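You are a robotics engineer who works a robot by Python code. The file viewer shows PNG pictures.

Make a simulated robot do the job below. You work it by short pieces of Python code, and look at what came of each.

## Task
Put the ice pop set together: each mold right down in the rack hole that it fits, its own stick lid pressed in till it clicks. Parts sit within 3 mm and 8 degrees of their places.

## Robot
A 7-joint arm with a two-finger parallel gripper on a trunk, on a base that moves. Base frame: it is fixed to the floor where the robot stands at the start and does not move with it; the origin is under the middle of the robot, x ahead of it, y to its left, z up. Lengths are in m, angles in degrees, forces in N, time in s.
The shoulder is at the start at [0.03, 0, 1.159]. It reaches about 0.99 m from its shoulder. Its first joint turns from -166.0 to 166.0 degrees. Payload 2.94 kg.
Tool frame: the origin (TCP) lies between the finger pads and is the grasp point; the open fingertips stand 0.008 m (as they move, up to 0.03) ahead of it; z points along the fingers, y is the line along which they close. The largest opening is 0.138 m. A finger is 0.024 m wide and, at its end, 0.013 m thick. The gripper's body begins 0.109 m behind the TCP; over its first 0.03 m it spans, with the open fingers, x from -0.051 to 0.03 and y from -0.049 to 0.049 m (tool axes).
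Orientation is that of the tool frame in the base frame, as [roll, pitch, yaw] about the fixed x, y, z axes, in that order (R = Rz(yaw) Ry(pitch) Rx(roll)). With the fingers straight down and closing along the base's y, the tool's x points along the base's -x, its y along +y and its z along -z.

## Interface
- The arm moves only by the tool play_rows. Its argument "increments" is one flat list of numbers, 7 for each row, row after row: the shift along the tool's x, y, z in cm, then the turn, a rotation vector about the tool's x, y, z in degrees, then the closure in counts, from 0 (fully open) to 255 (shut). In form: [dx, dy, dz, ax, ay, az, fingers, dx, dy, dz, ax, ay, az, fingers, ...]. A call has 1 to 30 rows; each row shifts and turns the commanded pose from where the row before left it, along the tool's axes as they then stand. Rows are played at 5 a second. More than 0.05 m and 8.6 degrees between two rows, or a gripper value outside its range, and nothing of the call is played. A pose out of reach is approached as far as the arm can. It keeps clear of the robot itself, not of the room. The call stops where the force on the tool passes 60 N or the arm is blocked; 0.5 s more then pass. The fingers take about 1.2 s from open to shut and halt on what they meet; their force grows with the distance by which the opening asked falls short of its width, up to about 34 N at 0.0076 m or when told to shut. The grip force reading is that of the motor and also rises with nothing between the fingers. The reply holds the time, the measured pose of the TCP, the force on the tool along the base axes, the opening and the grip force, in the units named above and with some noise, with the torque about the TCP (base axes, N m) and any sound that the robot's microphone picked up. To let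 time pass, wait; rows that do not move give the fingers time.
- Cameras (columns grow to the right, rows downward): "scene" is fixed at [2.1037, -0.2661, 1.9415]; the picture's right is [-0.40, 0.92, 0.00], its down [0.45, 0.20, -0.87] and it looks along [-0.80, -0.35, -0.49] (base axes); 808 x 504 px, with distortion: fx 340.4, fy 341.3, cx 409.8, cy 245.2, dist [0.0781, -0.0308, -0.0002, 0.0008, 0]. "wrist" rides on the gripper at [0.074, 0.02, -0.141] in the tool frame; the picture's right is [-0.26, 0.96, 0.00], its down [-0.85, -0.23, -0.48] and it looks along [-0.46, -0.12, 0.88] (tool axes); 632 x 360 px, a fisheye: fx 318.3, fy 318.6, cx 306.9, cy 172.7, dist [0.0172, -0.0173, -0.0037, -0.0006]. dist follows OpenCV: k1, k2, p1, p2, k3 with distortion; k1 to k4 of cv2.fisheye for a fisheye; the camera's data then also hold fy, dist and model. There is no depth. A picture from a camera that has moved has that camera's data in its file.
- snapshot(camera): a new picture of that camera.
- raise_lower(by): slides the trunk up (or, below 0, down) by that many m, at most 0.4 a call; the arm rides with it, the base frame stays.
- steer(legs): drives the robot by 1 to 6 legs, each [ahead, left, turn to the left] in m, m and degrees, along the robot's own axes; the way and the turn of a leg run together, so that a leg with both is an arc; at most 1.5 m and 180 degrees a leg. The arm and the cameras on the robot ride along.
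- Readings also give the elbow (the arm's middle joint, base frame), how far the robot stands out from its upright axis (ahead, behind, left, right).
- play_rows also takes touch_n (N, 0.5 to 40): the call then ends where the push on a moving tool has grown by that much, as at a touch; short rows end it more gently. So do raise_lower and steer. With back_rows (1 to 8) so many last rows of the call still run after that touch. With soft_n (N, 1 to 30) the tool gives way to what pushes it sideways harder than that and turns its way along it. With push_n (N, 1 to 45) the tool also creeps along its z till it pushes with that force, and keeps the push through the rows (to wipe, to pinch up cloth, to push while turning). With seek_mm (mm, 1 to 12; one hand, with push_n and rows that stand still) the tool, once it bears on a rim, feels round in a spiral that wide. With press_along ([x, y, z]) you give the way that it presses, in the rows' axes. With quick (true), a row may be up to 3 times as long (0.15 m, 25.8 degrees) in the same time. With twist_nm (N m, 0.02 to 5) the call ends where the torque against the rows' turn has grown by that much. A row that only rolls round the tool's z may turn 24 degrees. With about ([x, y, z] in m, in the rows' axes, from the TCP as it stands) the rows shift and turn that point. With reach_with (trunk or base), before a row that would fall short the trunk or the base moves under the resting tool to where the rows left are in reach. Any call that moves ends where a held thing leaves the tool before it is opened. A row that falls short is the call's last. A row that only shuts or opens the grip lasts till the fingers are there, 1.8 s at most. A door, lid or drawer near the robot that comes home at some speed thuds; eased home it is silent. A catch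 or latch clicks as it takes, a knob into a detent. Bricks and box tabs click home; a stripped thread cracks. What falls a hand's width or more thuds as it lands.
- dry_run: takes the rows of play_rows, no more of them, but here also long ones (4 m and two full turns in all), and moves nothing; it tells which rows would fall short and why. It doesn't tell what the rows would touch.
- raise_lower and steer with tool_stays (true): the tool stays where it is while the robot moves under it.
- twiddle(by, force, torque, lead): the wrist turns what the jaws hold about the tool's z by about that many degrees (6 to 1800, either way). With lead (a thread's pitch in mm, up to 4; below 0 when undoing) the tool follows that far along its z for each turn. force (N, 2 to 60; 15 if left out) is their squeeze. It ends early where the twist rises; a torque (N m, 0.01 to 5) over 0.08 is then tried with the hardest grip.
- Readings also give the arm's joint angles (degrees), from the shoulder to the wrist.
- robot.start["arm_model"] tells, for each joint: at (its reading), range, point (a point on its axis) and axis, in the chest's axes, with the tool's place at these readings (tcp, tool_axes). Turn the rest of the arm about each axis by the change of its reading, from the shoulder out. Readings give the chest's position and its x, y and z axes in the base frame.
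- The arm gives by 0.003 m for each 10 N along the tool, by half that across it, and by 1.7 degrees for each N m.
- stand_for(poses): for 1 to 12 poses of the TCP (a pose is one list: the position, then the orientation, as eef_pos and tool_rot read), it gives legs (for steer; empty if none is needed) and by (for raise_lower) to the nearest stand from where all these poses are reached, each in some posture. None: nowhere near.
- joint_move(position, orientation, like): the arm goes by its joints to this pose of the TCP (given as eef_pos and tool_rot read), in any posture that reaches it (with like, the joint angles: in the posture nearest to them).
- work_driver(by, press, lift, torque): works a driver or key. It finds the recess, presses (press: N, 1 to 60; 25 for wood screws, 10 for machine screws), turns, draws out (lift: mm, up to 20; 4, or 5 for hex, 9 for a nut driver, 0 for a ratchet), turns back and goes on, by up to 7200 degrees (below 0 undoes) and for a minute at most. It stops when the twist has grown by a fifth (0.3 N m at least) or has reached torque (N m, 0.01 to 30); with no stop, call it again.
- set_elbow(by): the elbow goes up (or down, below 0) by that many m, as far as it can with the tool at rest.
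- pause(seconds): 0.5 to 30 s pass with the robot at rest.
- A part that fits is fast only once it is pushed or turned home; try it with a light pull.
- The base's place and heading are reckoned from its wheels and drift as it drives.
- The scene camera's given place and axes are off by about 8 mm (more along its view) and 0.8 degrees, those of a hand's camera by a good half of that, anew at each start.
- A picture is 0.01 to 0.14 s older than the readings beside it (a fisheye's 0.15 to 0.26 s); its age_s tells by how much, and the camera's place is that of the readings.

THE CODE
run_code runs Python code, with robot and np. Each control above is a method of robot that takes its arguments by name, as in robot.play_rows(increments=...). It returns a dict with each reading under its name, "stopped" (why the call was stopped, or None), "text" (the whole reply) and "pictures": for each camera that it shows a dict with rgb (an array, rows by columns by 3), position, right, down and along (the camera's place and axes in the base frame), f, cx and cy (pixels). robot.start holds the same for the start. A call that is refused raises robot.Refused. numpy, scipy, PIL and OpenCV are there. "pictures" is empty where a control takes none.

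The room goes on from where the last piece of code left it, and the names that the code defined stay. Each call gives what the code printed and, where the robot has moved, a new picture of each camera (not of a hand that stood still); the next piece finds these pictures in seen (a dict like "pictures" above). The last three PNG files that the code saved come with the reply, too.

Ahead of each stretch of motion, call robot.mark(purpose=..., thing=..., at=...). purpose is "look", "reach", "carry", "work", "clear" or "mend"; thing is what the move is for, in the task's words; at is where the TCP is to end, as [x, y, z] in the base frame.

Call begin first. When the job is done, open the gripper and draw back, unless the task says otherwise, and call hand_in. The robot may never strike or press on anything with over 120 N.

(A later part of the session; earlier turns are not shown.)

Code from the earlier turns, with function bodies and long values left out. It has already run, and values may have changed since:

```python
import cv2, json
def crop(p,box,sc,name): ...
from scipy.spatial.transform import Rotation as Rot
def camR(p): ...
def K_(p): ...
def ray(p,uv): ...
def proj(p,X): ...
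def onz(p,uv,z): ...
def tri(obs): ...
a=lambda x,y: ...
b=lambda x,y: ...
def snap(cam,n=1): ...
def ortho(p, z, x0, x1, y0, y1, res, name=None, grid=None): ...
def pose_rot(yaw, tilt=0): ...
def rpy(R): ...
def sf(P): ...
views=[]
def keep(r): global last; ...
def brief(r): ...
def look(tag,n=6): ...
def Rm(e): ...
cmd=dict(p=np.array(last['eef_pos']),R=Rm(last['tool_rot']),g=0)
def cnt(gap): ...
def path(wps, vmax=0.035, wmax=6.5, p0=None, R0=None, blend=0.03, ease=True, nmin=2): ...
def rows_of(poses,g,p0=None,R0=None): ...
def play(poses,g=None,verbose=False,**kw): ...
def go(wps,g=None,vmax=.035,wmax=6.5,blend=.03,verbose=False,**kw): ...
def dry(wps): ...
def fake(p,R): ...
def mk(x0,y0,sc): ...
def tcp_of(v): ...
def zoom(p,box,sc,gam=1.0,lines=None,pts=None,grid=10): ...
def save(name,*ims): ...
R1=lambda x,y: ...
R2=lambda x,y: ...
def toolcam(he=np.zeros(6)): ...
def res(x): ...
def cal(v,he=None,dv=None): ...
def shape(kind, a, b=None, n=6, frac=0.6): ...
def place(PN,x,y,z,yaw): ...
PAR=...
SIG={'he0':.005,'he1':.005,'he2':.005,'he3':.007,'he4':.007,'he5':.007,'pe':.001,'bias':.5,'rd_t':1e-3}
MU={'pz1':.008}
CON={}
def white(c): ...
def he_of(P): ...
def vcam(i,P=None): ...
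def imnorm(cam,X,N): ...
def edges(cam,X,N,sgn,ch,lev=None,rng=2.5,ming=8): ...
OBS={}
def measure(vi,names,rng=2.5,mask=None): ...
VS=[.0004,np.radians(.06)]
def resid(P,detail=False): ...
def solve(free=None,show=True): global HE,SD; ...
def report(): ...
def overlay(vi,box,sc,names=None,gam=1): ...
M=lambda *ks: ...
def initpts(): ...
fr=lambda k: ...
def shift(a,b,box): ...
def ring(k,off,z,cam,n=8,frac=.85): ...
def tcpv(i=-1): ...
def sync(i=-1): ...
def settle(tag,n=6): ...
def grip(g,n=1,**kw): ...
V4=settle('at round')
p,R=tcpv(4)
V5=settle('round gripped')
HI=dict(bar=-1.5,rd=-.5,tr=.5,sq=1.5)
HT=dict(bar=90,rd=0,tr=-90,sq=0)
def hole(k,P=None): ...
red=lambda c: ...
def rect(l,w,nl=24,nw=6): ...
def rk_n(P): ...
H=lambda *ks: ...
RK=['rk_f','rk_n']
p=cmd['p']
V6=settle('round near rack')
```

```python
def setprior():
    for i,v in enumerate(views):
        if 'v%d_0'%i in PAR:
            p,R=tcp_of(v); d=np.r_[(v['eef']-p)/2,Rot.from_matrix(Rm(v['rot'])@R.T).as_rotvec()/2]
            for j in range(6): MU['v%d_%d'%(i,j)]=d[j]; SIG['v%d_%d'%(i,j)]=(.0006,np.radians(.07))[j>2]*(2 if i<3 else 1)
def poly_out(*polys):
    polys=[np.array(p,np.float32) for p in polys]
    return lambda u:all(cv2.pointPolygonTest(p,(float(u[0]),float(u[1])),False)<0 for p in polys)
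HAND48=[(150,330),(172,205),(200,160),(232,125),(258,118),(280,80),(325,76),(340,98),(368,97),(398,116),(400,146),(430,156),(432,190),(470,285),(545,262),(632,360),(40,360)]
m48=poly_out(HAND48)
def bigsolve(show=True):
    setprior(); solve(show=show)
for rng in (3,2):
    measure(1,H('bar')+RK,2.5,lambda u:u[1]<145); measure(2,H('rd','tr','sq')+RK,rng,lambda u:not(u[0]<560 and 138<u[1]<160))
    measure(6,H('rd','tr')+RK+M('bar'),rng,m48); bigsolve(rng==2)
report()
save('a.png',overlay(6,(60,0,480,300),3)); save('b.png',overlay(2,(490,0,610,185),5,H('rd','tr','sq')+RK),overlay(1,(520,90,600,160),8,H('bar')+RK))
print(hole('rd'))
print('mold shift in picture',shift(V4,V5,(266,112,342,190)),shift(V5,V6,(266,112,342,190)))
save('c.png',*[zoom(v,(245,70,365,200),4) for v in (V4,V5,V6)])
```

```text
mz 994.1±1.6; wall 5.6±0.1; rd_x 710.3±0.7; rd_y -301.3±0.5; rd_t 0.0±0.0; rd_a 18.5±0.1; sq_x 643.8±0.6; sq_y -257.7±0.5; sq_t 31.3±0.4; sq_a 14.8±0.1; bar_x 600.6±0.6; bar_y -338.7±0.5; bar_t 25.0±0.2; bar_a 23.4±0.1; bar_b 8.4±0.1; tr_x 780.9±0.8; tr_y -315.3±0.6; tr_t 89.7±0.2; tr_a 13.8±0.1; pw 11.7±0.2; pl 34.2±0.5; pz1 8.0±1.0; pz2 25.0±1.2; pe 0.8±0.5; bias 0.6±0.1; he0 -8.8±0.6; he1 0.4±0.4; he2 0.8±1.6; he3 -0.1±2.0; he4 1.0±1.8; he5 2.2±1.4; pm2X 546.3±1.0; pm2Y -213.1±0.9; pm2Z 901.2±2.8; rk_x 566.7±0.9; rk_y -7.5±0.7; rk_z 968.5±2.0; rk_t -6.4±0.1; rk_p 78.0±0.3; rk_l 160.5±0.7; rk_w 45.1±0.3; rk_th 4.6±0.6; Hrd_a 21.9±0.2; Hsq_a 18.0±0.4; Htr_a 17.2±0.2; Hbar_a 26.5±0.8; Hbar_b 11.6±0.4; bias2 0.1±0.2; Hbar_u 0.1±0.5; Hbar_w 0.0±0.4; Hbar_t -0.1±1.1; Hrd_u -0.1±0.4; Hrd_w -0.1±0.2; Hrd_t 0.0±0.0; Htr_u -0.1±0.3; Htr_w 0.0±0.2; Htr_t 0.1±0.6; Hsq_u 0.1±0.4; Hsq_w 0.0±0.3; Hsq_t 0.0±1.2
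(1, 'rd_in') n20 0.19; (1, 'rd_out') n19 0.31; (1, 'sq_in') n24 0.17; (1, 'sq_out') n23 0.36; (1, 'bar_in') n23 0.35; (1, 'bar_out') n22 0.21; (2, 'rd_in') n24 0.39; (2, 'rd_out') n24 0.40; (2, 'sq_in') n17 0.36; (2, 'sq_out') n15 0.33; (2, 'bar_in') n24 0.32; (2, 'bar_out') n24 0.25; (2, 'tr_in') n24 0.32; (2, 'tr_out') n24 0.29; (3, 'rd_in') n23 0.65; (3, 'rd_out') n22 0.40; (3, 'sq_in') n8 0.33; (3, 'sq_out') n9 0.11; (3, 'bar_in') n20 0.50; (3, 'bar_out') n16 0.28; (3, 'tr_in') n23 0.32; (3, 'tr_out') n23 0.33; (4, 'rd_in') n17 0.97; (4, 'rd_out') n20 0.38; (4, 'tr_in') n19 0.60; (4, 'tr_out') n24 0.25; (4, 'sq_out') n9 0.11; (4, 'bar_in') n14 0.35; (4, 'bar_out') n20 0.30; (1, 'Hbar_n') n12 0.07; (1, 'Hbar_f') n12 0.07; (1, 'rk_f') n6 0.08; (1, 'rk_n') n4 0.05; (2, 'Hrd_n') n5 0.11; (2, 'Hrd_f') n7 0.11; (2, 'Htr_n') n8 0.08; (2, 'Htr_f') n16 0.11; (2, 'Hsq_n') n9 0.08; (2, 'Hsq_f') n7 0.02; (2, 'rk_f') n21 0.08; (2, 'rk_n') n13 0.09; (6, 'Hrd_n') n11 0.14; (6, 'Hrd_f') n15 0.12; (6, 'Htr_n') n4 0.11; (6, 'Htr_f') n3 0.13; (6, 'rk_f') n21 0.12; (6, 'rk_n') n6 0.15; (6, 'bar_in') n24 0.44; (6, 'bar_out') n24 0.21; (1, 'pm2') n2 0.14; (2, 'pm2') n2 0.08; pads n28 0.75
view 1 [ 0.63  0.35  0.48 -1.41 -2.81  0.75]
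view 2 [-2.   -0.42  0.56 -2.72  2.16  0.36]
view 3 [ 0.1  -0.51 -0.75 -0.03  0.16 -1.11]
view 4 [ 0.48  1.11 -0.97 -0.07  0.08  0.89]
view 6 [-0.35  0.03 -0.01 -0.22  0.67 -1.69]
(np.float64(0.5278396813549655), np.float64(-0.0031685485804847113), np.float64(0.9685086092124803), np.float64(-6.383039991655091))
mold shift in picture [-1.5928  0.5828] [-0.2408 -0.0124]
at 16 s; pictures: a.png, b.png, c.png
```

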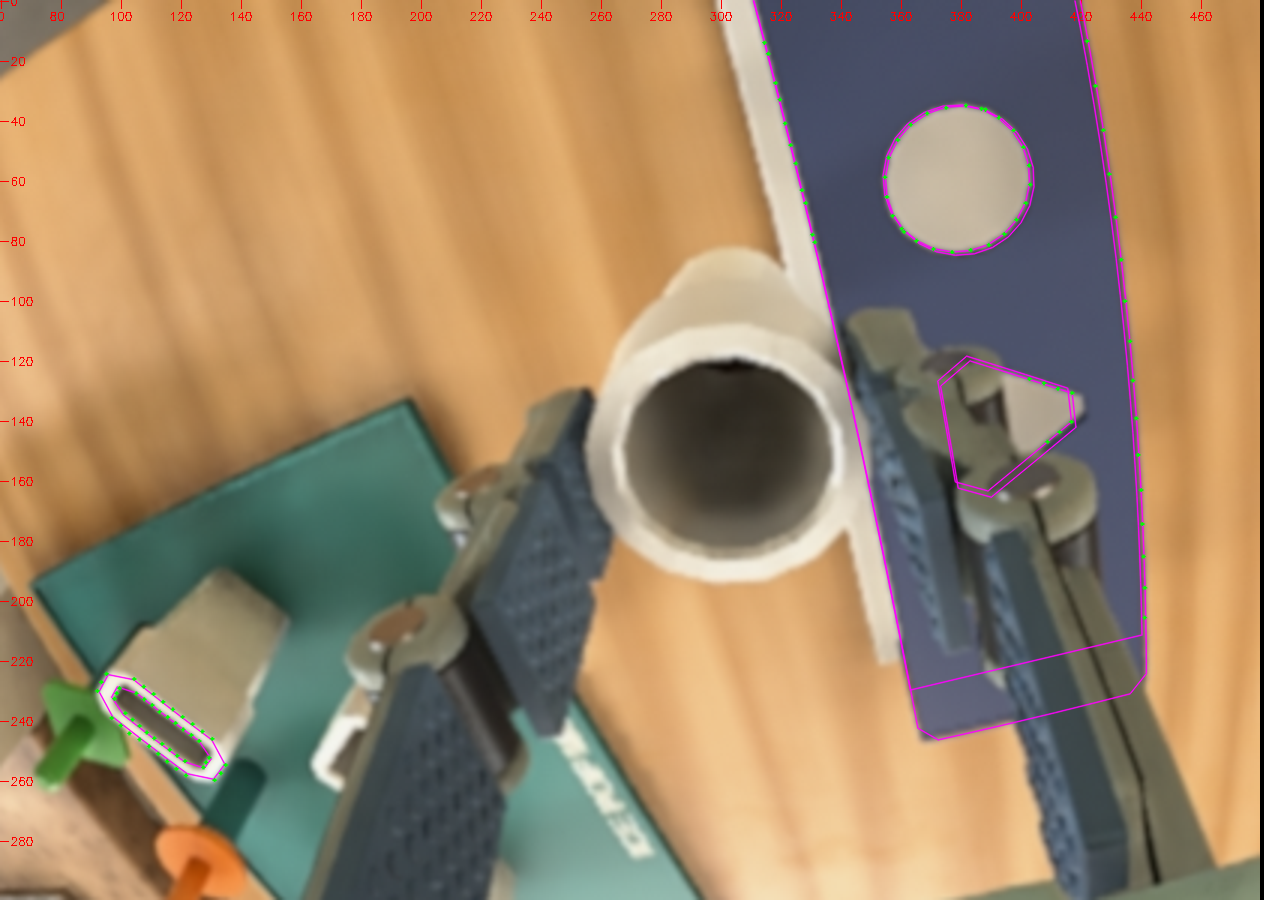

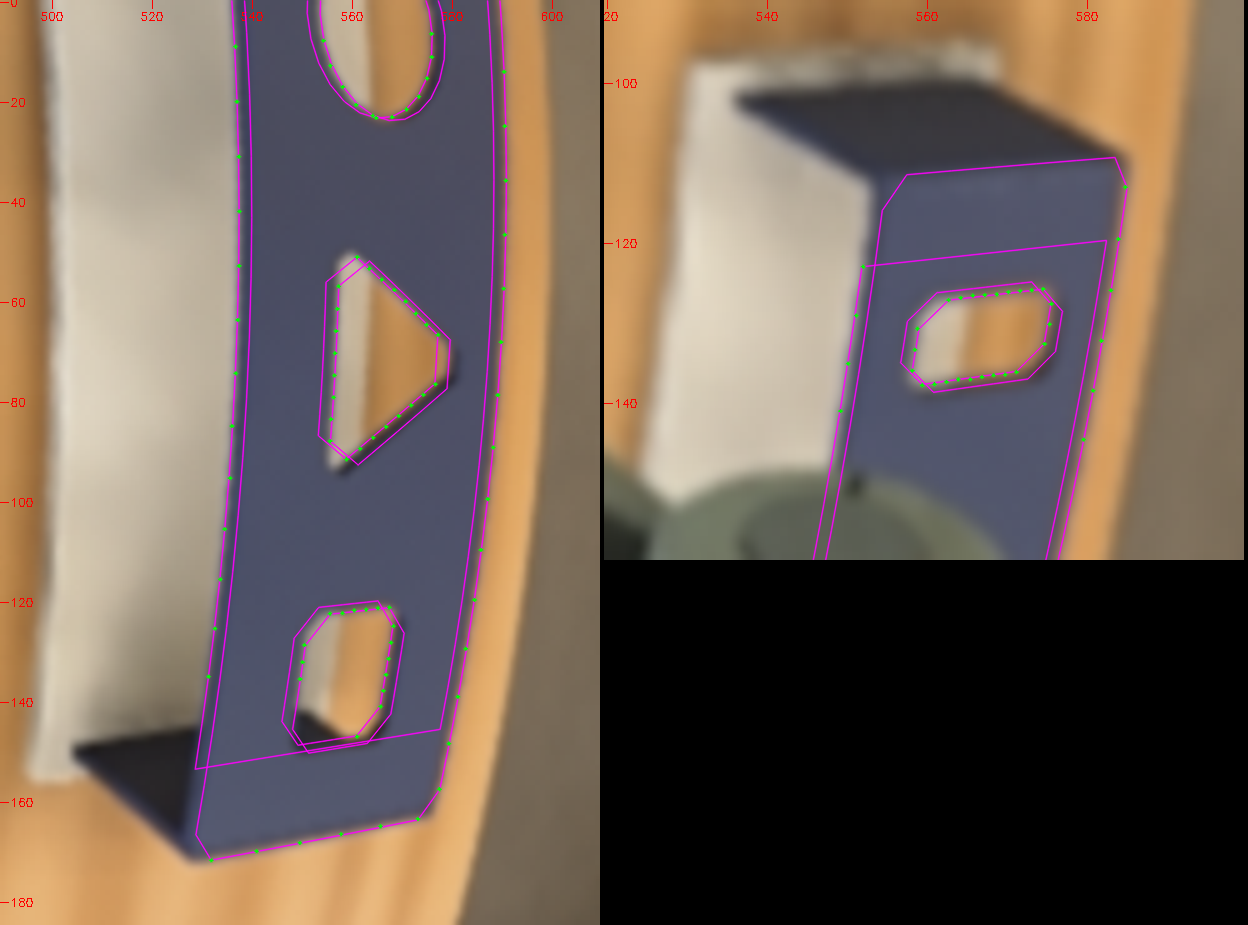

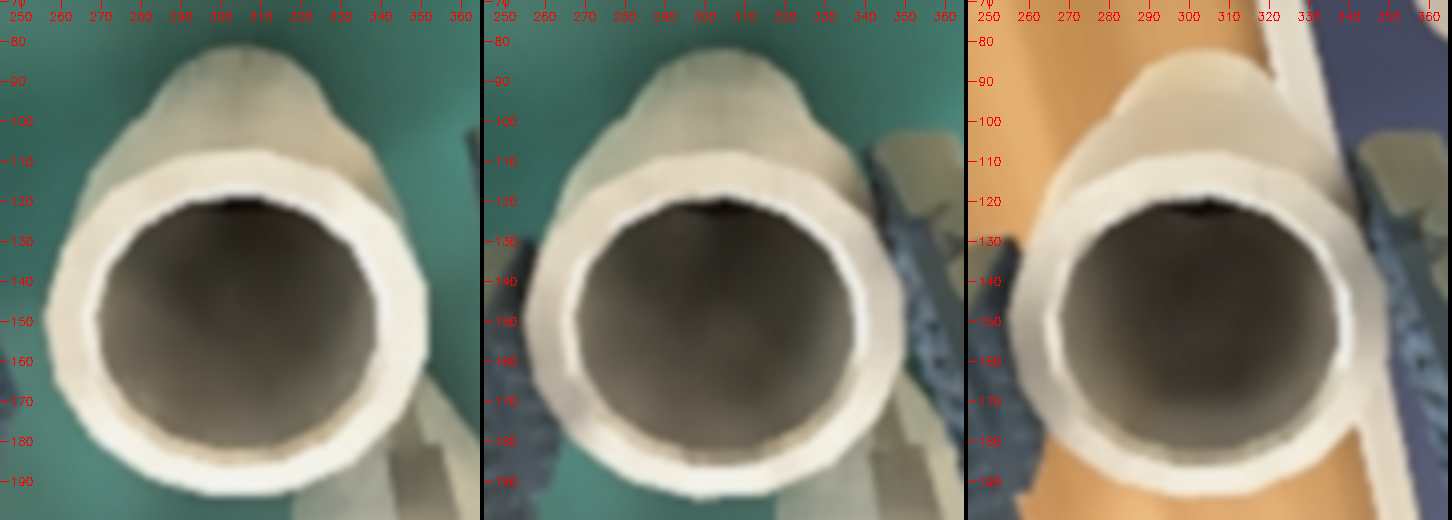

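```python
sync()
hx,hy,hz,_=hole('rd'); Rg=pose_rot(-6.4); off=Rg@np.array([-.0006,-.0002,0])
T=np.array([hx,hy,0])-off
r=go([([T[0],T[1],1.09],Rg),([T[0],T[1],1.071],Rg)],vmax=.022,blend=.012)
V7=settle('round over hole')
measure(7,H('tr','sq','rd')+RK,3,m48); bigsolve(False); measure(7,H('tr','sq','rd')+RK,2,m48); bigsolve(False)
p,R=tcpv(); print(p,rpy(R),hole('rd'),'foot',p+R@[-.0006,-.0002,.096])
save('a.png',overlay(7,(200,0,440,300),3))
```

```text
t 17.3 pos [0.5268, -0.0031, 1.0707] rot [179.7, 0.0, 173.6] F [0.1, -0.3, -1.2] T [-0.01, 0.02, 0.01] gap 0.0486 ff 31.8 stop None
  err mm [-0.5 -0.2 -0.3] deg [ 0.3  -0.03 -0.  ] q [-48.1, 18.3, -34.5, 105.8, 12.3, 59.4, 15.0]
7 round over hole tcp [ 0.5275 -0.0045  1.0706] rpy [-179.7908    0.1889  173.5414] F [0.3, -0.4, -0.2] gap 0.0486 ff 32.4
[ 0.5273 -0.003   1.0705] [-179.8612    0.2003  173.5072] (np.float64(0.5275203151950446), np.float64(-0.0037868841629452306), np.float64(0.9693268177467727), np.float64(-6.318733385776597)) foot [ 0.5282 -0.0036  0.9745]
at 18 s; pictures: scene, wrist, a.png
```

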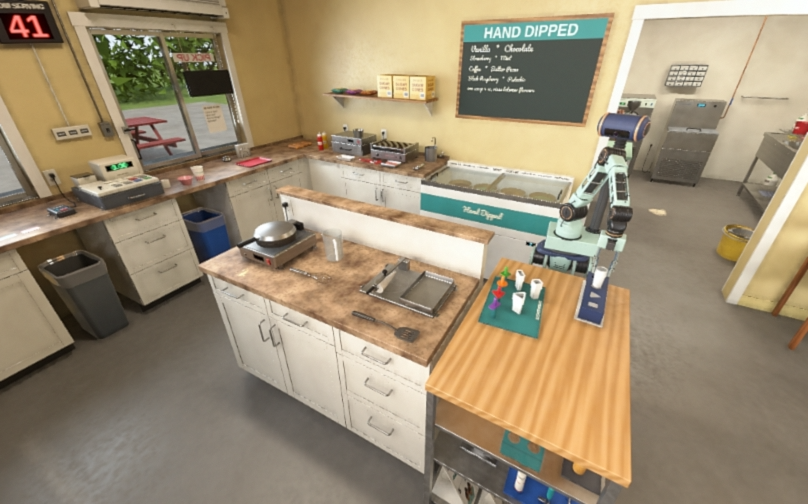

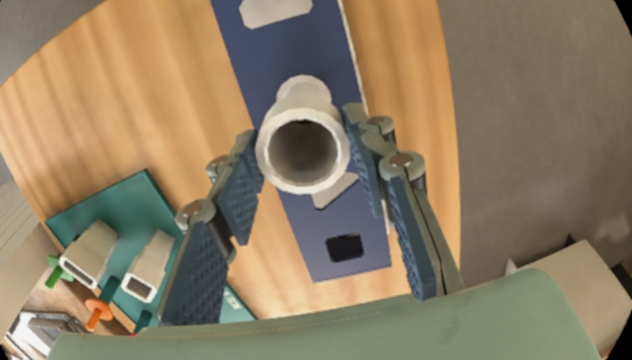

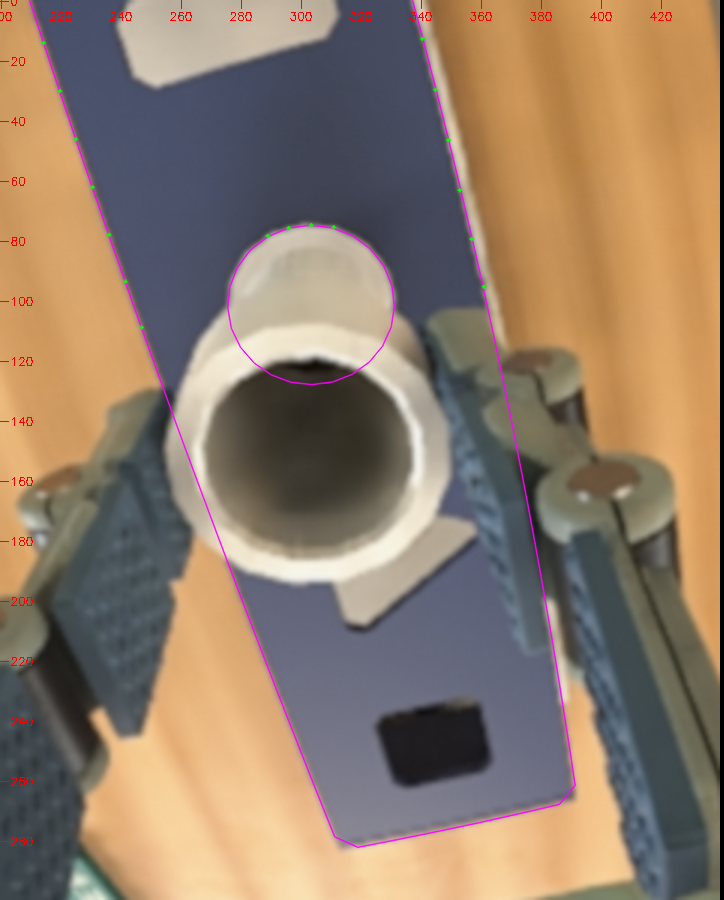

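```python
LF=[(152,330),(172,205),(200,160),(232,125),(258,124),(270,180),(252,250),(238,252),(228,330)]
RF=[(337,98),(368,97),(398,116),(400,146),(430,156),(432,190),(470,290),(415,305),(385,225),(368,222),(345,160)]
BODY=[(40,360),(55,328),(140,322),(300,305),(412,290),(420,296),(545,262),(632,360)]
MOLD=[(250,150),(262,112),(283,85),(305,79),(325,88),(345,112),(357,150),(345,185),(305,200),(262,185)]
m48=poly_out(LF,RF,BODY,MOLD)
measure(7,H('bar','tr','rd')+RK+M('bar','sq'),2,m48); measure(6,H('rd','tr')+RK+M('bar'),2,m48); bigsolve(False)
sync()
hx,hy,hz,_=hole('rd'); T=np.array([hx,hy,0])-off; print(cmd['p'],T)
r=go([([T[0],T[1],1.05],Rg),([T[0],T[1],1.008],Rg)],vmax=.01,touch_n=5)
if not r['stopped']:
    r=play(path([([T[0],T[1],.996],Rg)],vmax=.002,ease=False),touch_n=4,verbose=True)
V8=settle('round seated')
```

```text
[ 0.5274 -0.0029  1.0704] [ 0.5272 -0.0034  0.    ]
t 20.7 pos [0.5274, -0.0031, 1.0085] rot [179.7, -0.1, 173.5] F [-0.4, -0.7, -0.2] T [0.01, -0.01, -0.01] gap 0.0486 ff 32.4 stop None
  err mm [0.2 0.3 0.5] deg [ 0.31  0.07 -0.1 ] q [-45.5, 23.5, -31.8, 110.2, 16.2, 50.5, 11.7]
clock: 22.0
eef_pos: [0.5274, -0.0032, 1.0057]
tool_rot: [179.7, -0.1, 173.5]
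contact_force: [-0.7, 0.3, -0.3]
wrist_torque: [-0.03, -0.03, -0.01]
finger_gap: 0.0486
finger_force: 32.0
joint angles: [-45.3, 23.8, -31.6, 110.3, 16.3, 50.2, 11.6]
elbow: [0.2384, -0.044, 1.4772]
joints allow a turn about the tool's z of: [200.0, -250.0]
trunk travel left (down, up): [-0.379, 0.075]
robot x, y, heading: [0.0796, -0.1485, -0.2]
stands out: [0.504, 0.283, 0.283, 0.283]
chest position: [0.0766, -0.1513, 1.1592]
chest axes: [[1.0, -0.0012, 0.0], [0.0012, 1.0, 0.0], [0.0, 0.0, 1.0]]
stopped in row 4: the force on the tool changed by as much as was asked; the commanded pose now lies on the row's line, as far along as the tool got
  err mm [0.2 0.2 9.7] deg [ 0.31  0.07 -0.1 ] q [-45.3, 23.8, -31.6, 110.3, 16.3, 50.2, 11.6]
8 round seated tcp [ 0.5274 -0.0044  1.0054] rpy [179.7325   0.0371 173.6757] F [2.2, 0.0, 0.2] gap 0.0486 ff 31.5
at 22 s; pictures: scene, wrist
```

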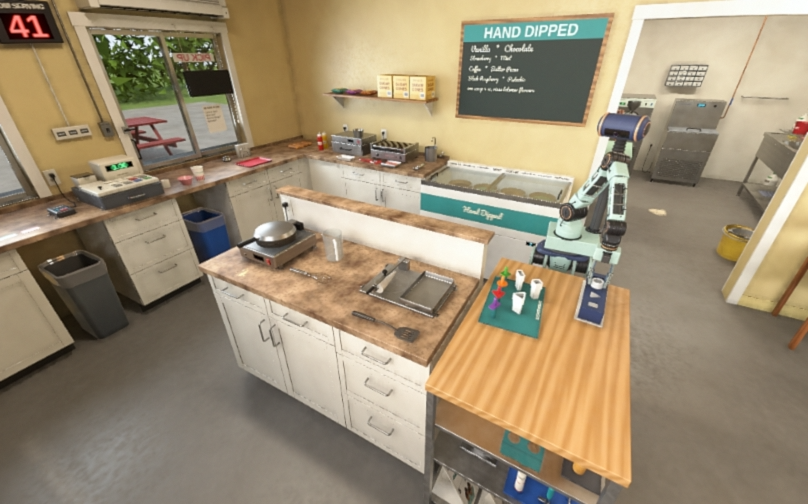

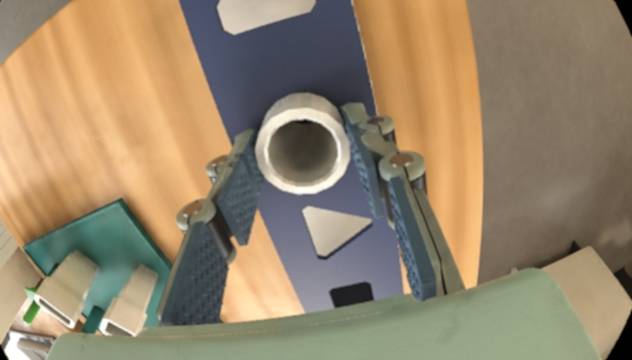

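```python
measure(8,H('bar','tr')+RK,3,m48); bigsolve(False); measure(8,H('bar','tr')+RK,2,m48); bigsolve()
p,R=tcpv(8); print(p,rpy(R),hole('rd'))
p4,R4=tcpv(4); mt=R4.T@(np.array([PAR['rd_x'],PAR['rd_y'],PAR['mz']])-p4); mt[1]-=.0008; print(mt, 'top',p+R@mt)
cam=vcam(8); top=p+R@mt
rr=lambda r_,z:(lambda l:np.r_[l,l[:1]])(proj(cam,place(shape('rd',r_,None,12),top[0],top[1],z,0)[0]))
save('a.png',zoom(cam,(240,80,370,205),8,1,[rr(.0241,top[2]),rr(.0241,PAR['rk_z'])]))
```

```text
mz 994.4±1.6; wall 5.6±0.1; rd_x 710.1±0.7; rd_y -301.3±0.5; rd_t 0.0±0.0; rd_a 18.4±0.1; sq_x 643.8±0.6; sq_y -257.9±0.5; sq_t 31.4±0.4; sq_a 14.8±0.1; bar_x 600.7±0.6; bar_y -338.7±0.5; bar_t 25.0±0.2; bar_a 23.3±0.1; bar_b 8.4±0.1; tr_x 780.7±0.8; tr_y -315.2±0.6; tr_t 89.7±0.2; tr_a 13.8±0.1; pw 11.7±0.2; pl 34.2±0.5; pz1 8.0±1.0; pz2 25.0±1.2; pe 0.8±0.5; bias 0.6±0.0; he0 -8.8±0.6; he1 0.1±0.3; he2 1.0±1.5; he3 -0.1±1.4; he4 2.7±1.4; he5 1.9±1.2; pm2X 546.4±1.0; pm2Y -213.4±0.8; pm2Z 901.3±2.7; rk_x 566.6±0.7; rk_y -7.9±0.4; rk_z 968.6±1.7; rk_t -6.3±0.1; rk_p 78.0±0.3; rk_l 160.2±0.5; rk_w 45.0±0.2; rk_th 4.5±0.4; Hrd_a 21.9±0.1; Hsq_a 18.0±0.3; Htr_a 17.1±0.1; Hbar_a 26.6±0.4; Hbar_b 11.6±0.3; bias2 0.1±0.1; Hbar_u 0.1±0.4; Hbar_w 0.0±0.4; Hbar_t 0.1±0.3; Hrd_u -0.1±0.3; Hrd_w -0.0±0.1; Hrd_t 0.0±0.0; Htr_u -0.0±0.3; Htr_w 0.1±0.1; Htr_t 0.1±0.3; Hsq_u 0.0±0.4; Hsq_w 0.0±0.3; Hsq_t 0.0±1.2
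[ 0.5273 -0.0036  1.0053] [179.7185   0.0099 173.5502] (np.float64(0.5277367139972942), np.float64(-0.0036869100353363543), np.float64(0.9686173403681163), np.float64(-6.305960059691413))
[-0.0006 -0.0003  0.0063] top [ 0.5279 -0.0039  0.9991]
at 22 s; pictures: a.png
```

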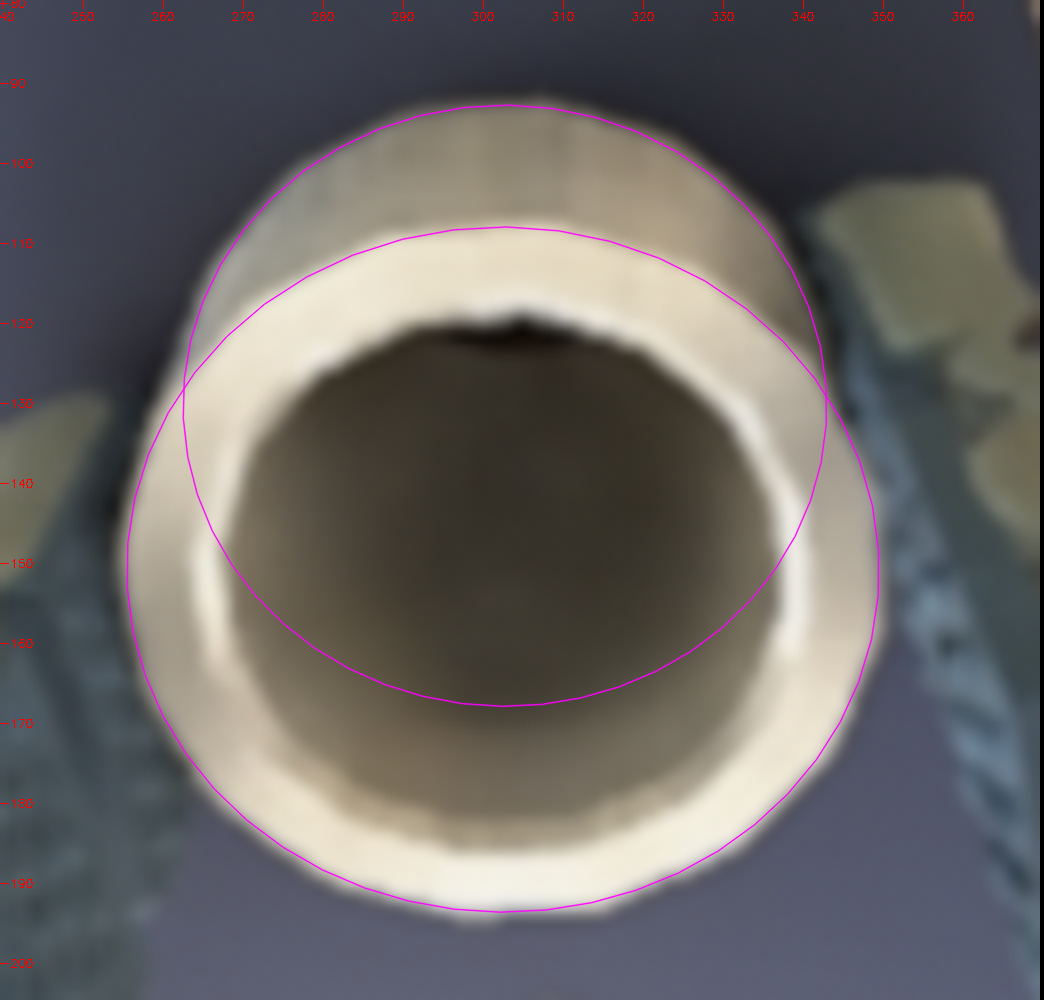

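```python
sync()
def mark(pu,th,at): robot.mark(purpose=pu,thing=th,at=[float(x) for x in at])
p=cmd['p']
mark('clear','round mold',[p[0],p[1],1.06])
r=grip(cnt(.066))
T=np.array([PAR['sq_x'],PAR['sq_y'],1.0015]); Rs=pose_rot(PAR['sq_t'])
mark('reach','square mold',T)
r=go([([p[0],p[1],1.065],Rg),([T[0],T[1],1.065],Rs),([T[0],T[1],1.04],Rs)],vmax=.035,blend=.025)
V9=settle('above square')
def handmask(gap):
    # finger silhouettes scale with the opening
    d=(gap-.0486)/2; l=np.array(LF,float); r_=np.array(RF,float)
    l2=l+np.array([-1,.28])*d*1900; r2=r_+np.array([1,-.1])*d*2000; r3=r_+np.array([1,-.2])*d*2800; l3=l+np.array([-1,.28])*d*2500
    return poly_out(l2,l3,r2,r3,BODY)
def fitview(vi,names,mask,full=False,rngs=(4,2.5,2)):
    for rng in rngs:
        measure(vi,names,rng,mask); setprior(); 
        solve_local(lambda k:k.startswith('v%d_'%vi),[vi])
    if full: bigsolve(False)
    det=resid(PAR,True); print('; '.join('%s n%d %.2f'%(k[1],len(v),np.sqrt(np.mean(v**2))) for k,v in det.items() if k[0]==vi))
    p,R=tcpv(vi); print('fit tcp',p,rpy(R),'vs cmd mm',((p-cmd['p'])*1e3).round(1))
def solve_local(free,vis,show=False):
    global OBS
    full=OBS; OBS={k:v for k,v in full.items() if k[0] in vis}
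    try: solve(free,show)
    finally: OBS=full
fitview(9,M('sq','bar','tr'),handmask(.066))
save('a.png',overlay(9,(0,0,632,360),2))
```

```text
t 23.1 pos [0.5267, -0.0048, 1.0056] rot [179.7, 0.0, 173.5] F [0.0, -0.6, -0.7] T [0.0, -0.02, 0.01] gap 0.0654 ff 0.0 stop None
  err mm [-0.6 -1.2  0.3] deg [ 0.02  0.01 -0.05] q [-45.4, 23.8, -31.6, 110.4, 16.3, 50.1, 11.7]
t 26.1 pos [0.6429, -0.2574, 1.0384] rot [179.8, -0.2, -148.5] F [-0.9, 0.0, -0.5] T [-0.03, 0.0, 0.0] gap 0.0654 ff 0.0 stop None
  err mm [-0.9  0.5 -1.6] deg [0.07 0.27 0.12] q [-7.4, 35.1, -27.1, 84.9, 16.8, 64.2, -54.4]
9 above square tcp [ 0.6439 -0.2588  1.039 ] rpy [-179.907    -0.172  -148.4519] F [0.1, 0.4, -0.1] gap 0.0654 ff 0.0
sq_in n19 1.25; sq_out n22 0.32; bar_in n14 0.91; bar_out n18 0.21
fit tcp [ 0.6438 -0.2575  1.0387] [-179.9954   -0.1979 -148.4364] vs cmd mm [ 0.   0.4 -1.3]
at 27 s; pictures: scene, wrist, a.png
```

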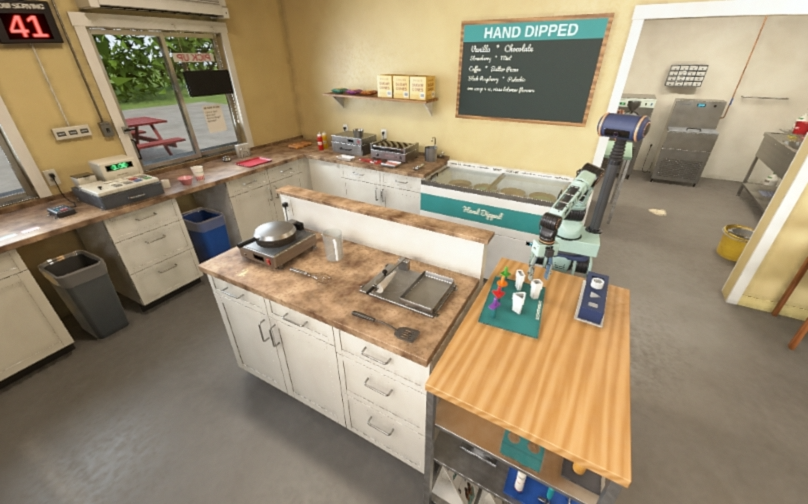

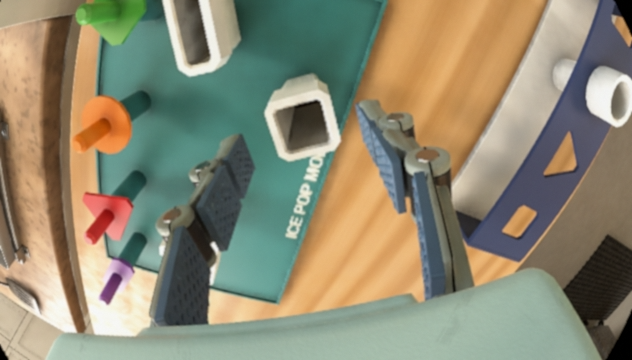

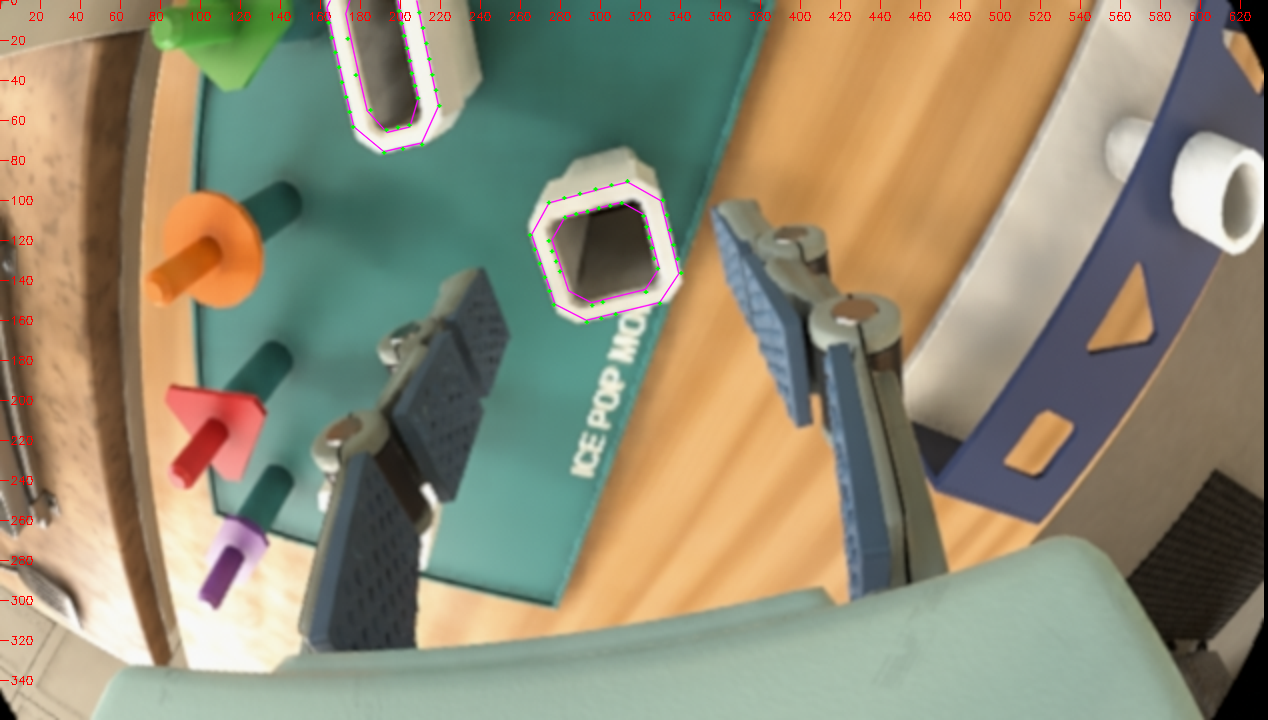

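```python
for k in list(OBS):
    if k[1].endswith('_in') and k[0]>=3: OBS.pop(k)
O=lambda *ks:[k+'_out' for k in ks]
fitview(9,O('sq','bar')+H('tr','sq')+RK,lambda u:handmask(.066)(u) and not(u[0]>545 and 50<u[1]<135) and not(450<u[0]<490 and u[1]>205),full=True,rngs=(2.5,2))
sync()
T=np.array([PAR['sq_x'],PAR['sq_y'],1.001]); Rs=pose_rot(PAR['sq_t']); print(T,PAR['sq_t'])
P=path([(T,Rs)],vmax=.018)
r=play(P+[P[-1]]*2,[cnt(.066)]*(len(P)+1)+[cnt(.030)])
V10=settle('square gripped')
fitview(10,O('bar')+H('tr','sq')+RK,lambda u:handmask(.045)(u) and not(u[0]>545 and 50<u[1]<150))
save('a.png',overlay(10,(0,0,632,360),2,O('sq','bar')+H('tr','sq')+RK))
```

```text
sq_out n22 0.20; bar_out n18 0.14; Htr_n n8 0.10; Htr_f n15 0.10; Hsq_n n12 0.20; Hsq_f n12 0.10; rk_f n17 0.10; rk_n n12 0.11
fit tcp [ 0.6436 -0.2579  1.0392] [ 179.9775   -0.1587 -148.5397] vs cmd mm [-0.1  0.  -0.8]
[ 0.6438 -0.258   1.001 ] 31.448709506002725
t 28.5 pos [0.6447, -0.2582, 1.0015] rot [180.0, 0.1, -148.6] F [0.1, 0.0, -0.3] T [0.0, 0.02, -0.03] gap 0.041 ff 34.3 stop None
  err mm [ 0.9 -0.2  0.5] deg [ 0.05 -0.09 -0.05] q [-6.6, 37.3, -25.8, 87.7, 18.0, 59.0, -55.4]
10 square gripped tcp [ 0.6429 -0.2579  1.0019] rpy [-179.9515    0.2752 -148.6092] F [0.2, 0.3, -0.8] gap 0.041 ff 33.6
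bar_out n19 0.14; Htr_n n8 0.09; Htr_f n16 0.11; Hsq_n n11 0.09; Hsq_f n12 0.11; rk_f n11 0.29; rk_n n11 0.22
fit tcp [ 0.6434 -0.258   1.0018] [-179.9369    0.203  -148.5848] vs cmd mm [-0.4  0.1  0.8]
at 29 s; pictures: scene, wrist, a.png
```

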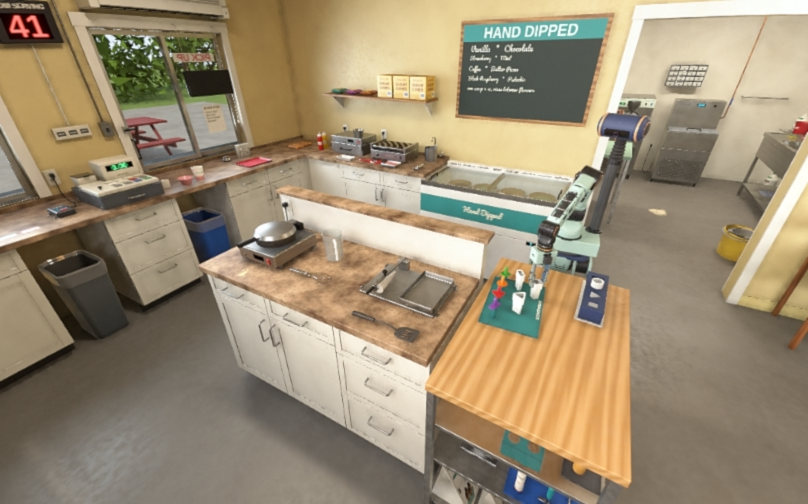

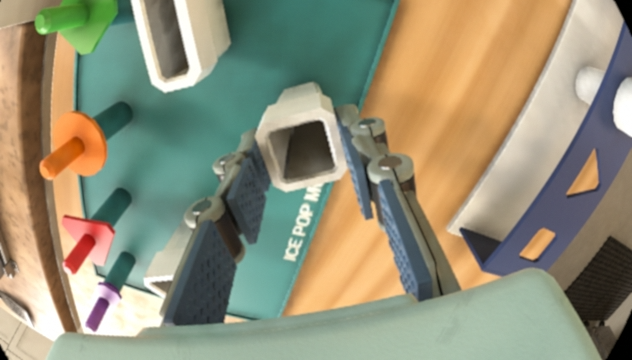

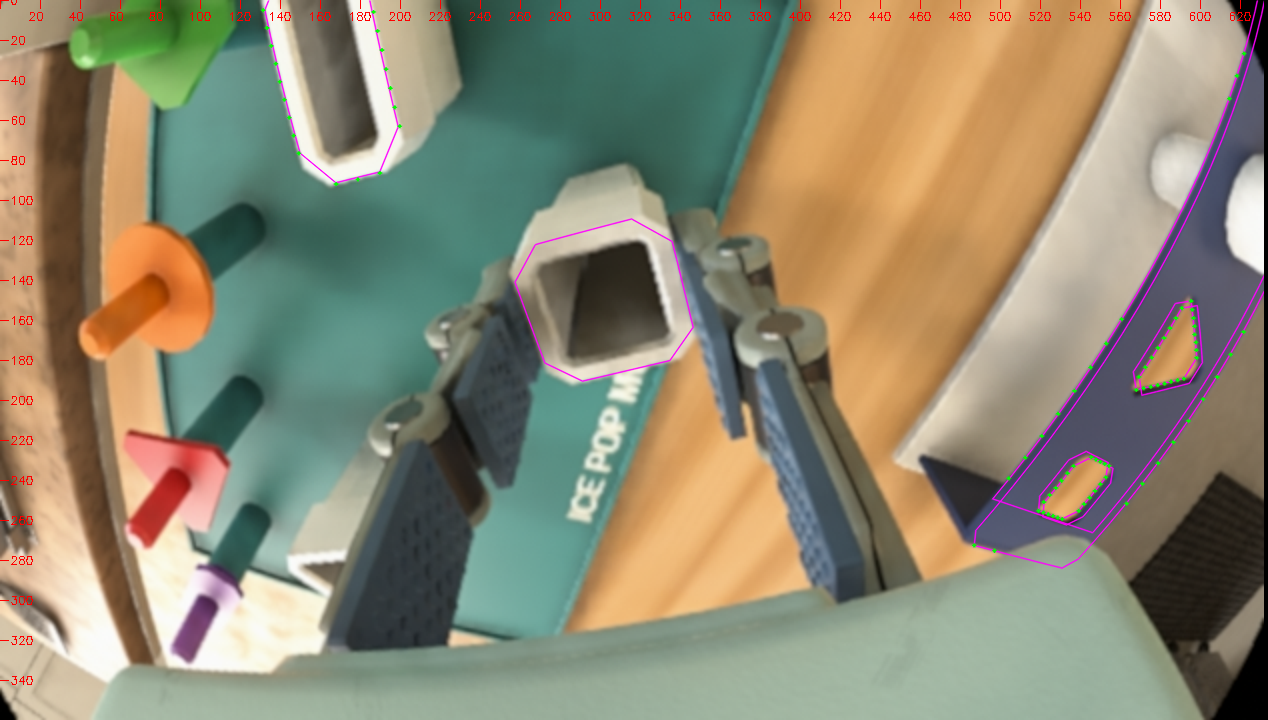

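```python
Rz=lambda t:Rot.from_euler('z',t,degrees=True).as_matrix()
def inhand(vi,X,yaw):
    p,R=tcpv(vi); return R.T@(np.array(X)-p),R.T@Rz(yaw)
def tool_for(ih,X,yaw):
    R=Rz(yaw)@ih[1].T; return np.array(X)-R@ih[0],R
IH=inhand(10,[PAR['sq_x'],PAR['sq_y'],PAR['mz']],PAR['sq_t']); print(IH[0])
sync()
hx,hy,hz,ht=hole('sq'); SEAT=hz+.0305
Ts,Rh=tool_for(IH,[hx,hy,SEAT],ht); print(Ts,rpy(Rh))
mark('carry','square mold to the square rack hole',Ts)
up=lambda p,d:np.array(p)+[0,0,d]
r=go([(up(cmd['p'],.08),cmd['R']),(up(Ts,.092),Rh),(up(Ts,.066),Rh)],vmax=.033,blend=.03)
V11=settle('square over hole')
fitview(11,H('tr','sq')+RK,m48,full=True)
p,R=tcpv(); print('foot',p+R@(IH[0]+IH[1]@[0,0,-.09]),'yaw',rpy(R@IH[1]),hole('sq'),shift(V10,V11,(266,112,342,190)))
save('a.png',overlay(11,(200,0,440,300),3))
```

```text
[-0.0003 -0.0002  0.0072]
[ 0.6828 -0.0206  1.006 ] [-179.9369    0.203   173.3352]
t 32.1 pos [0.6831, -0.0201, 1.0712] rot [180.0, 0.3, 173.7] F [0.8, 0.0, 0.0] T [0.0, 0.0, 0.03] gap 0.041 ff 33.8 stop None
  err mm [ 0.3  0.5 -0.8] deg [ 0.05 -0.1   0.37] q [-31.8, 41.4, -32.7, 70.6, 21.9, 73.7, 6.1]
11 square over hole tcp [ 0.6839 -0.0219  1.0734] rpy [179.9823   0.2997 173.6115] F [0.4, 0.1, -0.8] gap 0.041 ff 33.8
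Htr_n n7 0.09; Htr_f n12 0.15; Hsq_n n8 0.07; Hsq_f n3 0.04; rk_f n13 0.09
fit tcp [ 0.6832 -0.0204  1.072 ] [-179.9795    0.2469  173.6261] vs cmd mm [0.4 0.3 0. ]
foot [ 0.6835 -0.0206  0.9748] yaw [ 0.0425 -0.044  -6.3402] (np.float64(0.6832596009770951), np.float64(-0.02112618177788795), np.float64(0.9685599632168225), np.float64(-6.54629522165609)) [0.0322 0.2283]
at 33 s; pictures: scene, wrist, a.png
```

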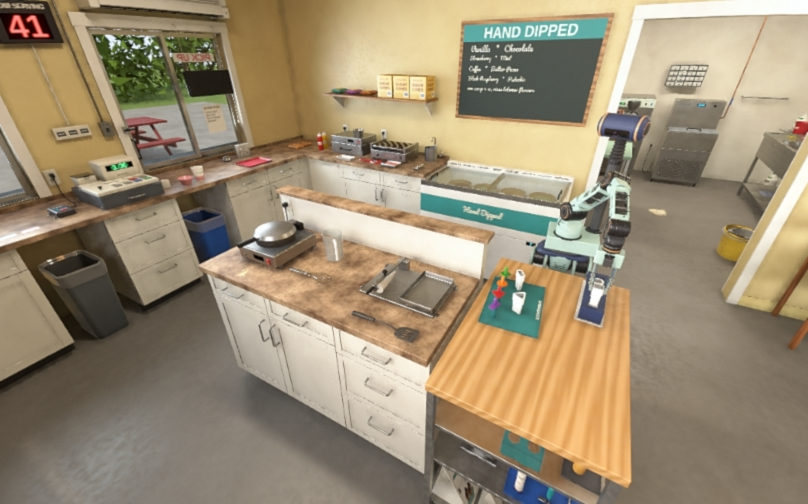

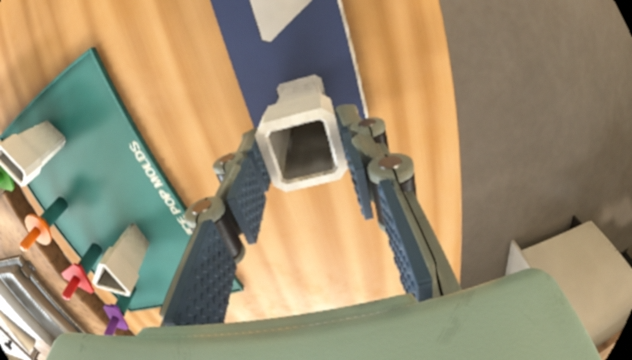

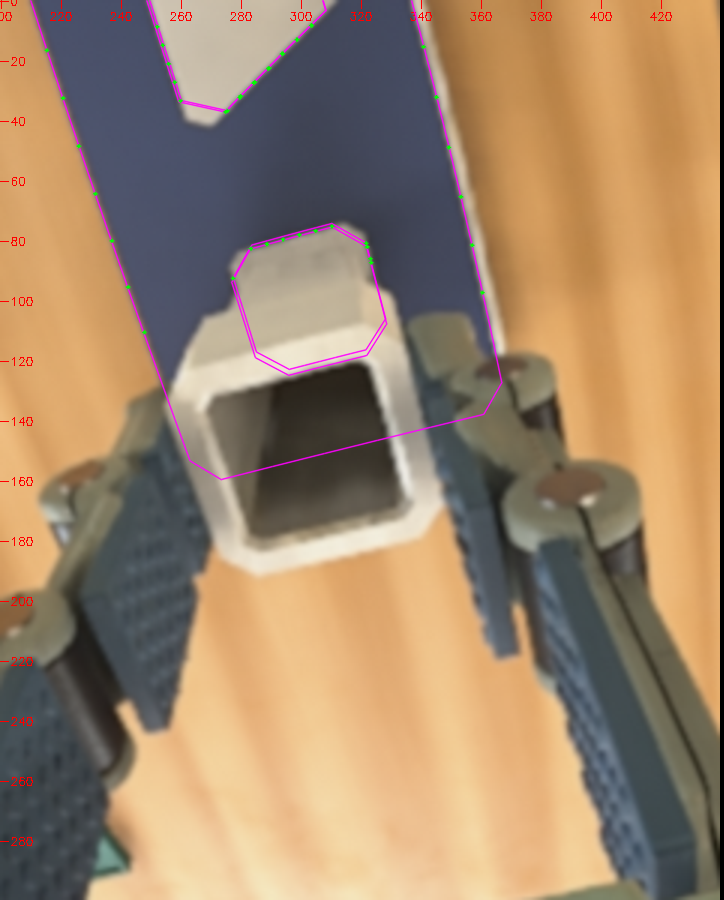

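```python
def lower_mold(k,IH,yaw_add=0):
    sync(); hx,hy,hz,ht=hole(k); Ts,Rh=tool_for(IH,[hx,hy,hz+.0305],ht+yaw_add)
    P=path([(up(Ts,.05),Rh),(up(Ts,.004),Rh)],vmax=.008,blend=.005,ease=False)+[(up(Ts,d),Rh) for d in(.002,0,-.002,-.004)]
    r=play(P,touch_n=4); print('seat expected',Ts); return r
r=lower_mold('sq',IH)
V12=settle('square seated')
fitview(12,H('tr')+RK,m48)
p,R=tcpv(); print('top',p+R@IH[0],rpy(R@IH[1]),shift(V10,V12,(266,112,342,190)))
# triangle's vertex reach
ortho(vcam(4),PAR['mz'],PAR['tr_x']-.045,PAR['tr_x']+.045,PAR['tr_y']-.045,PAR['tr_y']+.045,.0001,'a.png',.01)
tx,ty=PAR['tr_x']+.005,PAR['tr_y']+.003
for t in (0,6,10,14):
    Rt=pose_rot(PAR['tr_t']-150,t); print(t,dry([(up(cmd['p'],.06),cmd['R']),([tx,ty,1.06],Rt),([tx,ty,1.0],Rt),([tx,ty,1.06],Rt)]))
```

```text
t 36.4 pos [0.6837, -0.0206, 1.0059] rot [-179.8, 0.1, 173.3] F [-0.4, 0.4, 0.2] T [0.0, -0.01, -0.01] gap 0.041 ff 33.4 stop stopped in row 12: the force on the tool changed by as much as was asked; the commanded pose now lies on the row's line, as far along as the tool got
  err mm [0.7 0.2 3.7] deg [-0.12  0.12 -0.12] q [-31.4, 45.0, -30.8, 75.4, 23.0, 65.8, 5.3]
seat expected [ 0.683  -0.0208  1.0062]
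12 square seated tcp [ 0.6828 -0.0213  1.0062] rpy [-179.6709    0.1283  173.2856] F [-0.9, -0.3, -0.2] gap 0.041 ff 33.9
Htr_n n7 0.10; Htr_f n12 0.12; rk_f n12 0.10
fit tcp [ 0.683  -0.0209  1.0062] [-179.7359    0.1095  173.2803] vs cmd mm [-0.7 -0.3  0.3]
top [ 0.6833 -0.0212  0.999 ] [-0.201   0.0936 -6.6869] [ 0.0251 -0.1976]
0 would fall short: row 2, 4 (row 2: the arm is stretched; short by 0.01 m and 2.0 degrees; the last pose is in reach with the trunk moved by 0.05 m; with reach_with the robot looks for a place from which the rows are in reach)
6 every row is in reach
10 every row is in reach
14 every row is in reach
at 37 s; pictures: scene, wrist, a.png
```

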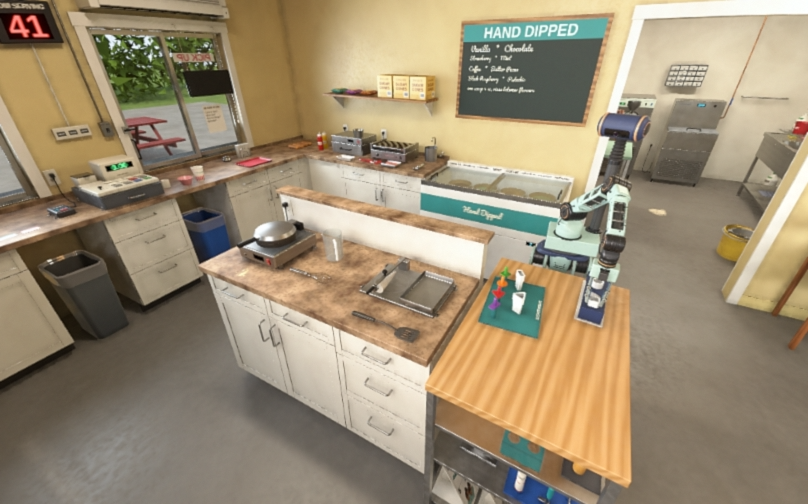

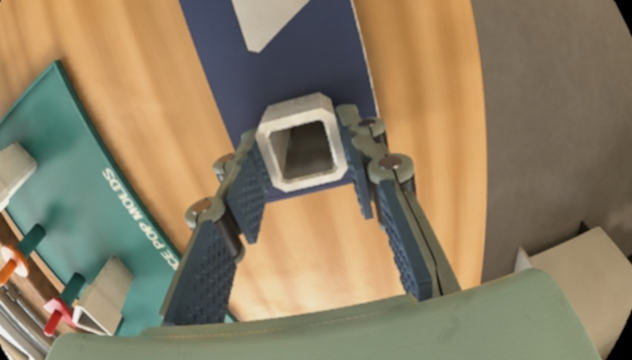

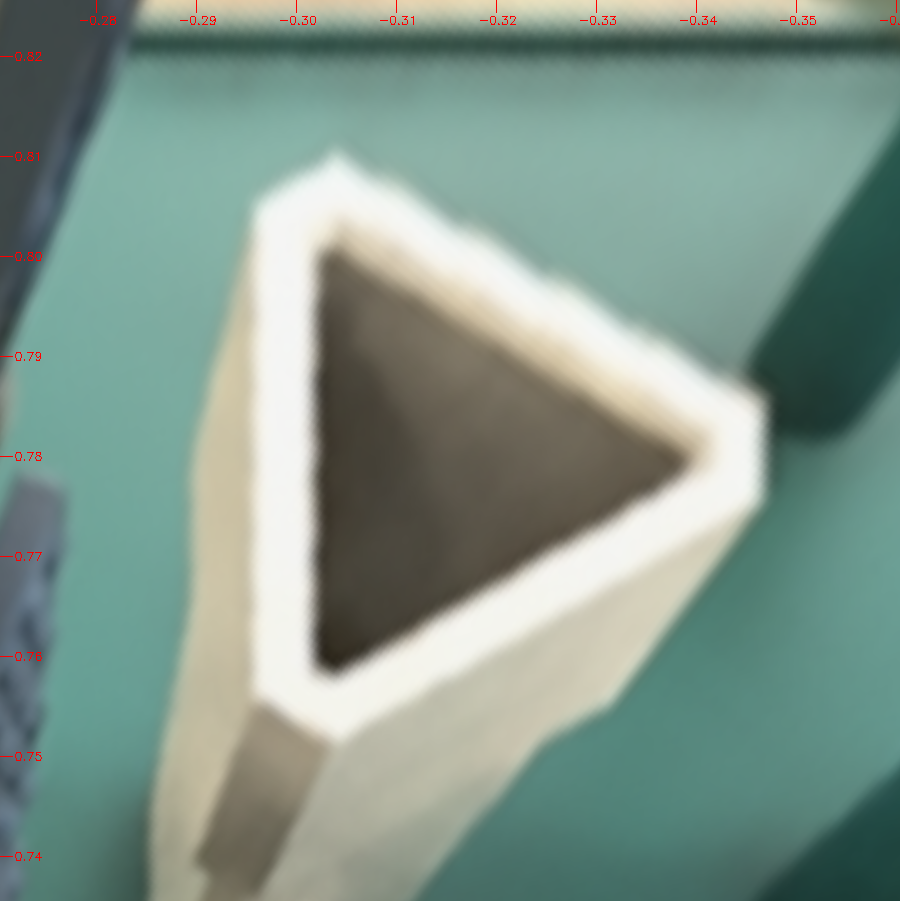

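```python
sync(); p=cmd['p']
mark('clear','square mold',up(p,.06))
r=grip(cnt(.06))
def tri_grasp():
    Rt=pose_rot(PAR['tr_t']-150,10); C=np.array([PAR['tr_x'],PAR['tr_y'],PAR['mz']-.011])+Rt[:,1]*.006
    return C-Rt[:,2]*.018,Rt
T,Rt=tri_grasp(); print(T,Rt[:,1])
mark('reach','triangular mold',T)
P=path([(up(p,.058),cmd['R']),(up(T,.062),Rt),(up(T,.04),Rt)],vmax=.035,blend=.025)
r=play(P,np.r_[[cnt(.06)]*2,[cnt(.075)]*(len(P)-2)])
V13=settle('above triangle')
fitview(13,O('tr','bar'),handmask(.075),full=True)
save('a.png',overlay(13,(0,0,632,360),2))
```

```text
t 37.8 pos [0.6837, -0.0206, 1.0059] rot [-179.8, 0.1, 173.3] F [-0.2, -0.5, -0.6] T [-0.01, 0.0, 0.0] gap 0.0595 ff 0.0 stop None
  err mm [ 0.7  0.3 -0.3] deg [0.06 0.   0.02] q [-31.4, 45.0, -30.8, 75.4, 23.0, 65.8, 5.3]
[ 0.7843 -0.3097  1.0016] [0.868  0.4965 0.    ]
t 40.7 pos [0.7832, -0.3096, 1.0394] rot [-180.0, 10.0, 119.8] F [0.6, 0.5, 0.0] T [0.0, 0.0, 0.03] gap 0.0748 ff 0.0 stop None
  err mm [-1.1  0.1 -2.2] deg [-0.    0.    0.03] q [-5.1, 59.9, -41.8, 45.4, 29.2, 75.9, 37.8]
13 above triangle tcp [ 0.7841 -0.3099  1.0405] rpy [-179.9723   10.1538  119.8968] F [0.5, 0.2, -1.1] gap 0.0748 ff 0.0
tr_out n24 0.16; bar_out n19 0.20
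fit tcp [ 0.7838 -0.3092  1.0405] [179.9808  10.1119 119.9067] vs cmd mm [-0.5  0.5 -1.1]
at 41 s; pictures: scene, wrist, a.png
```

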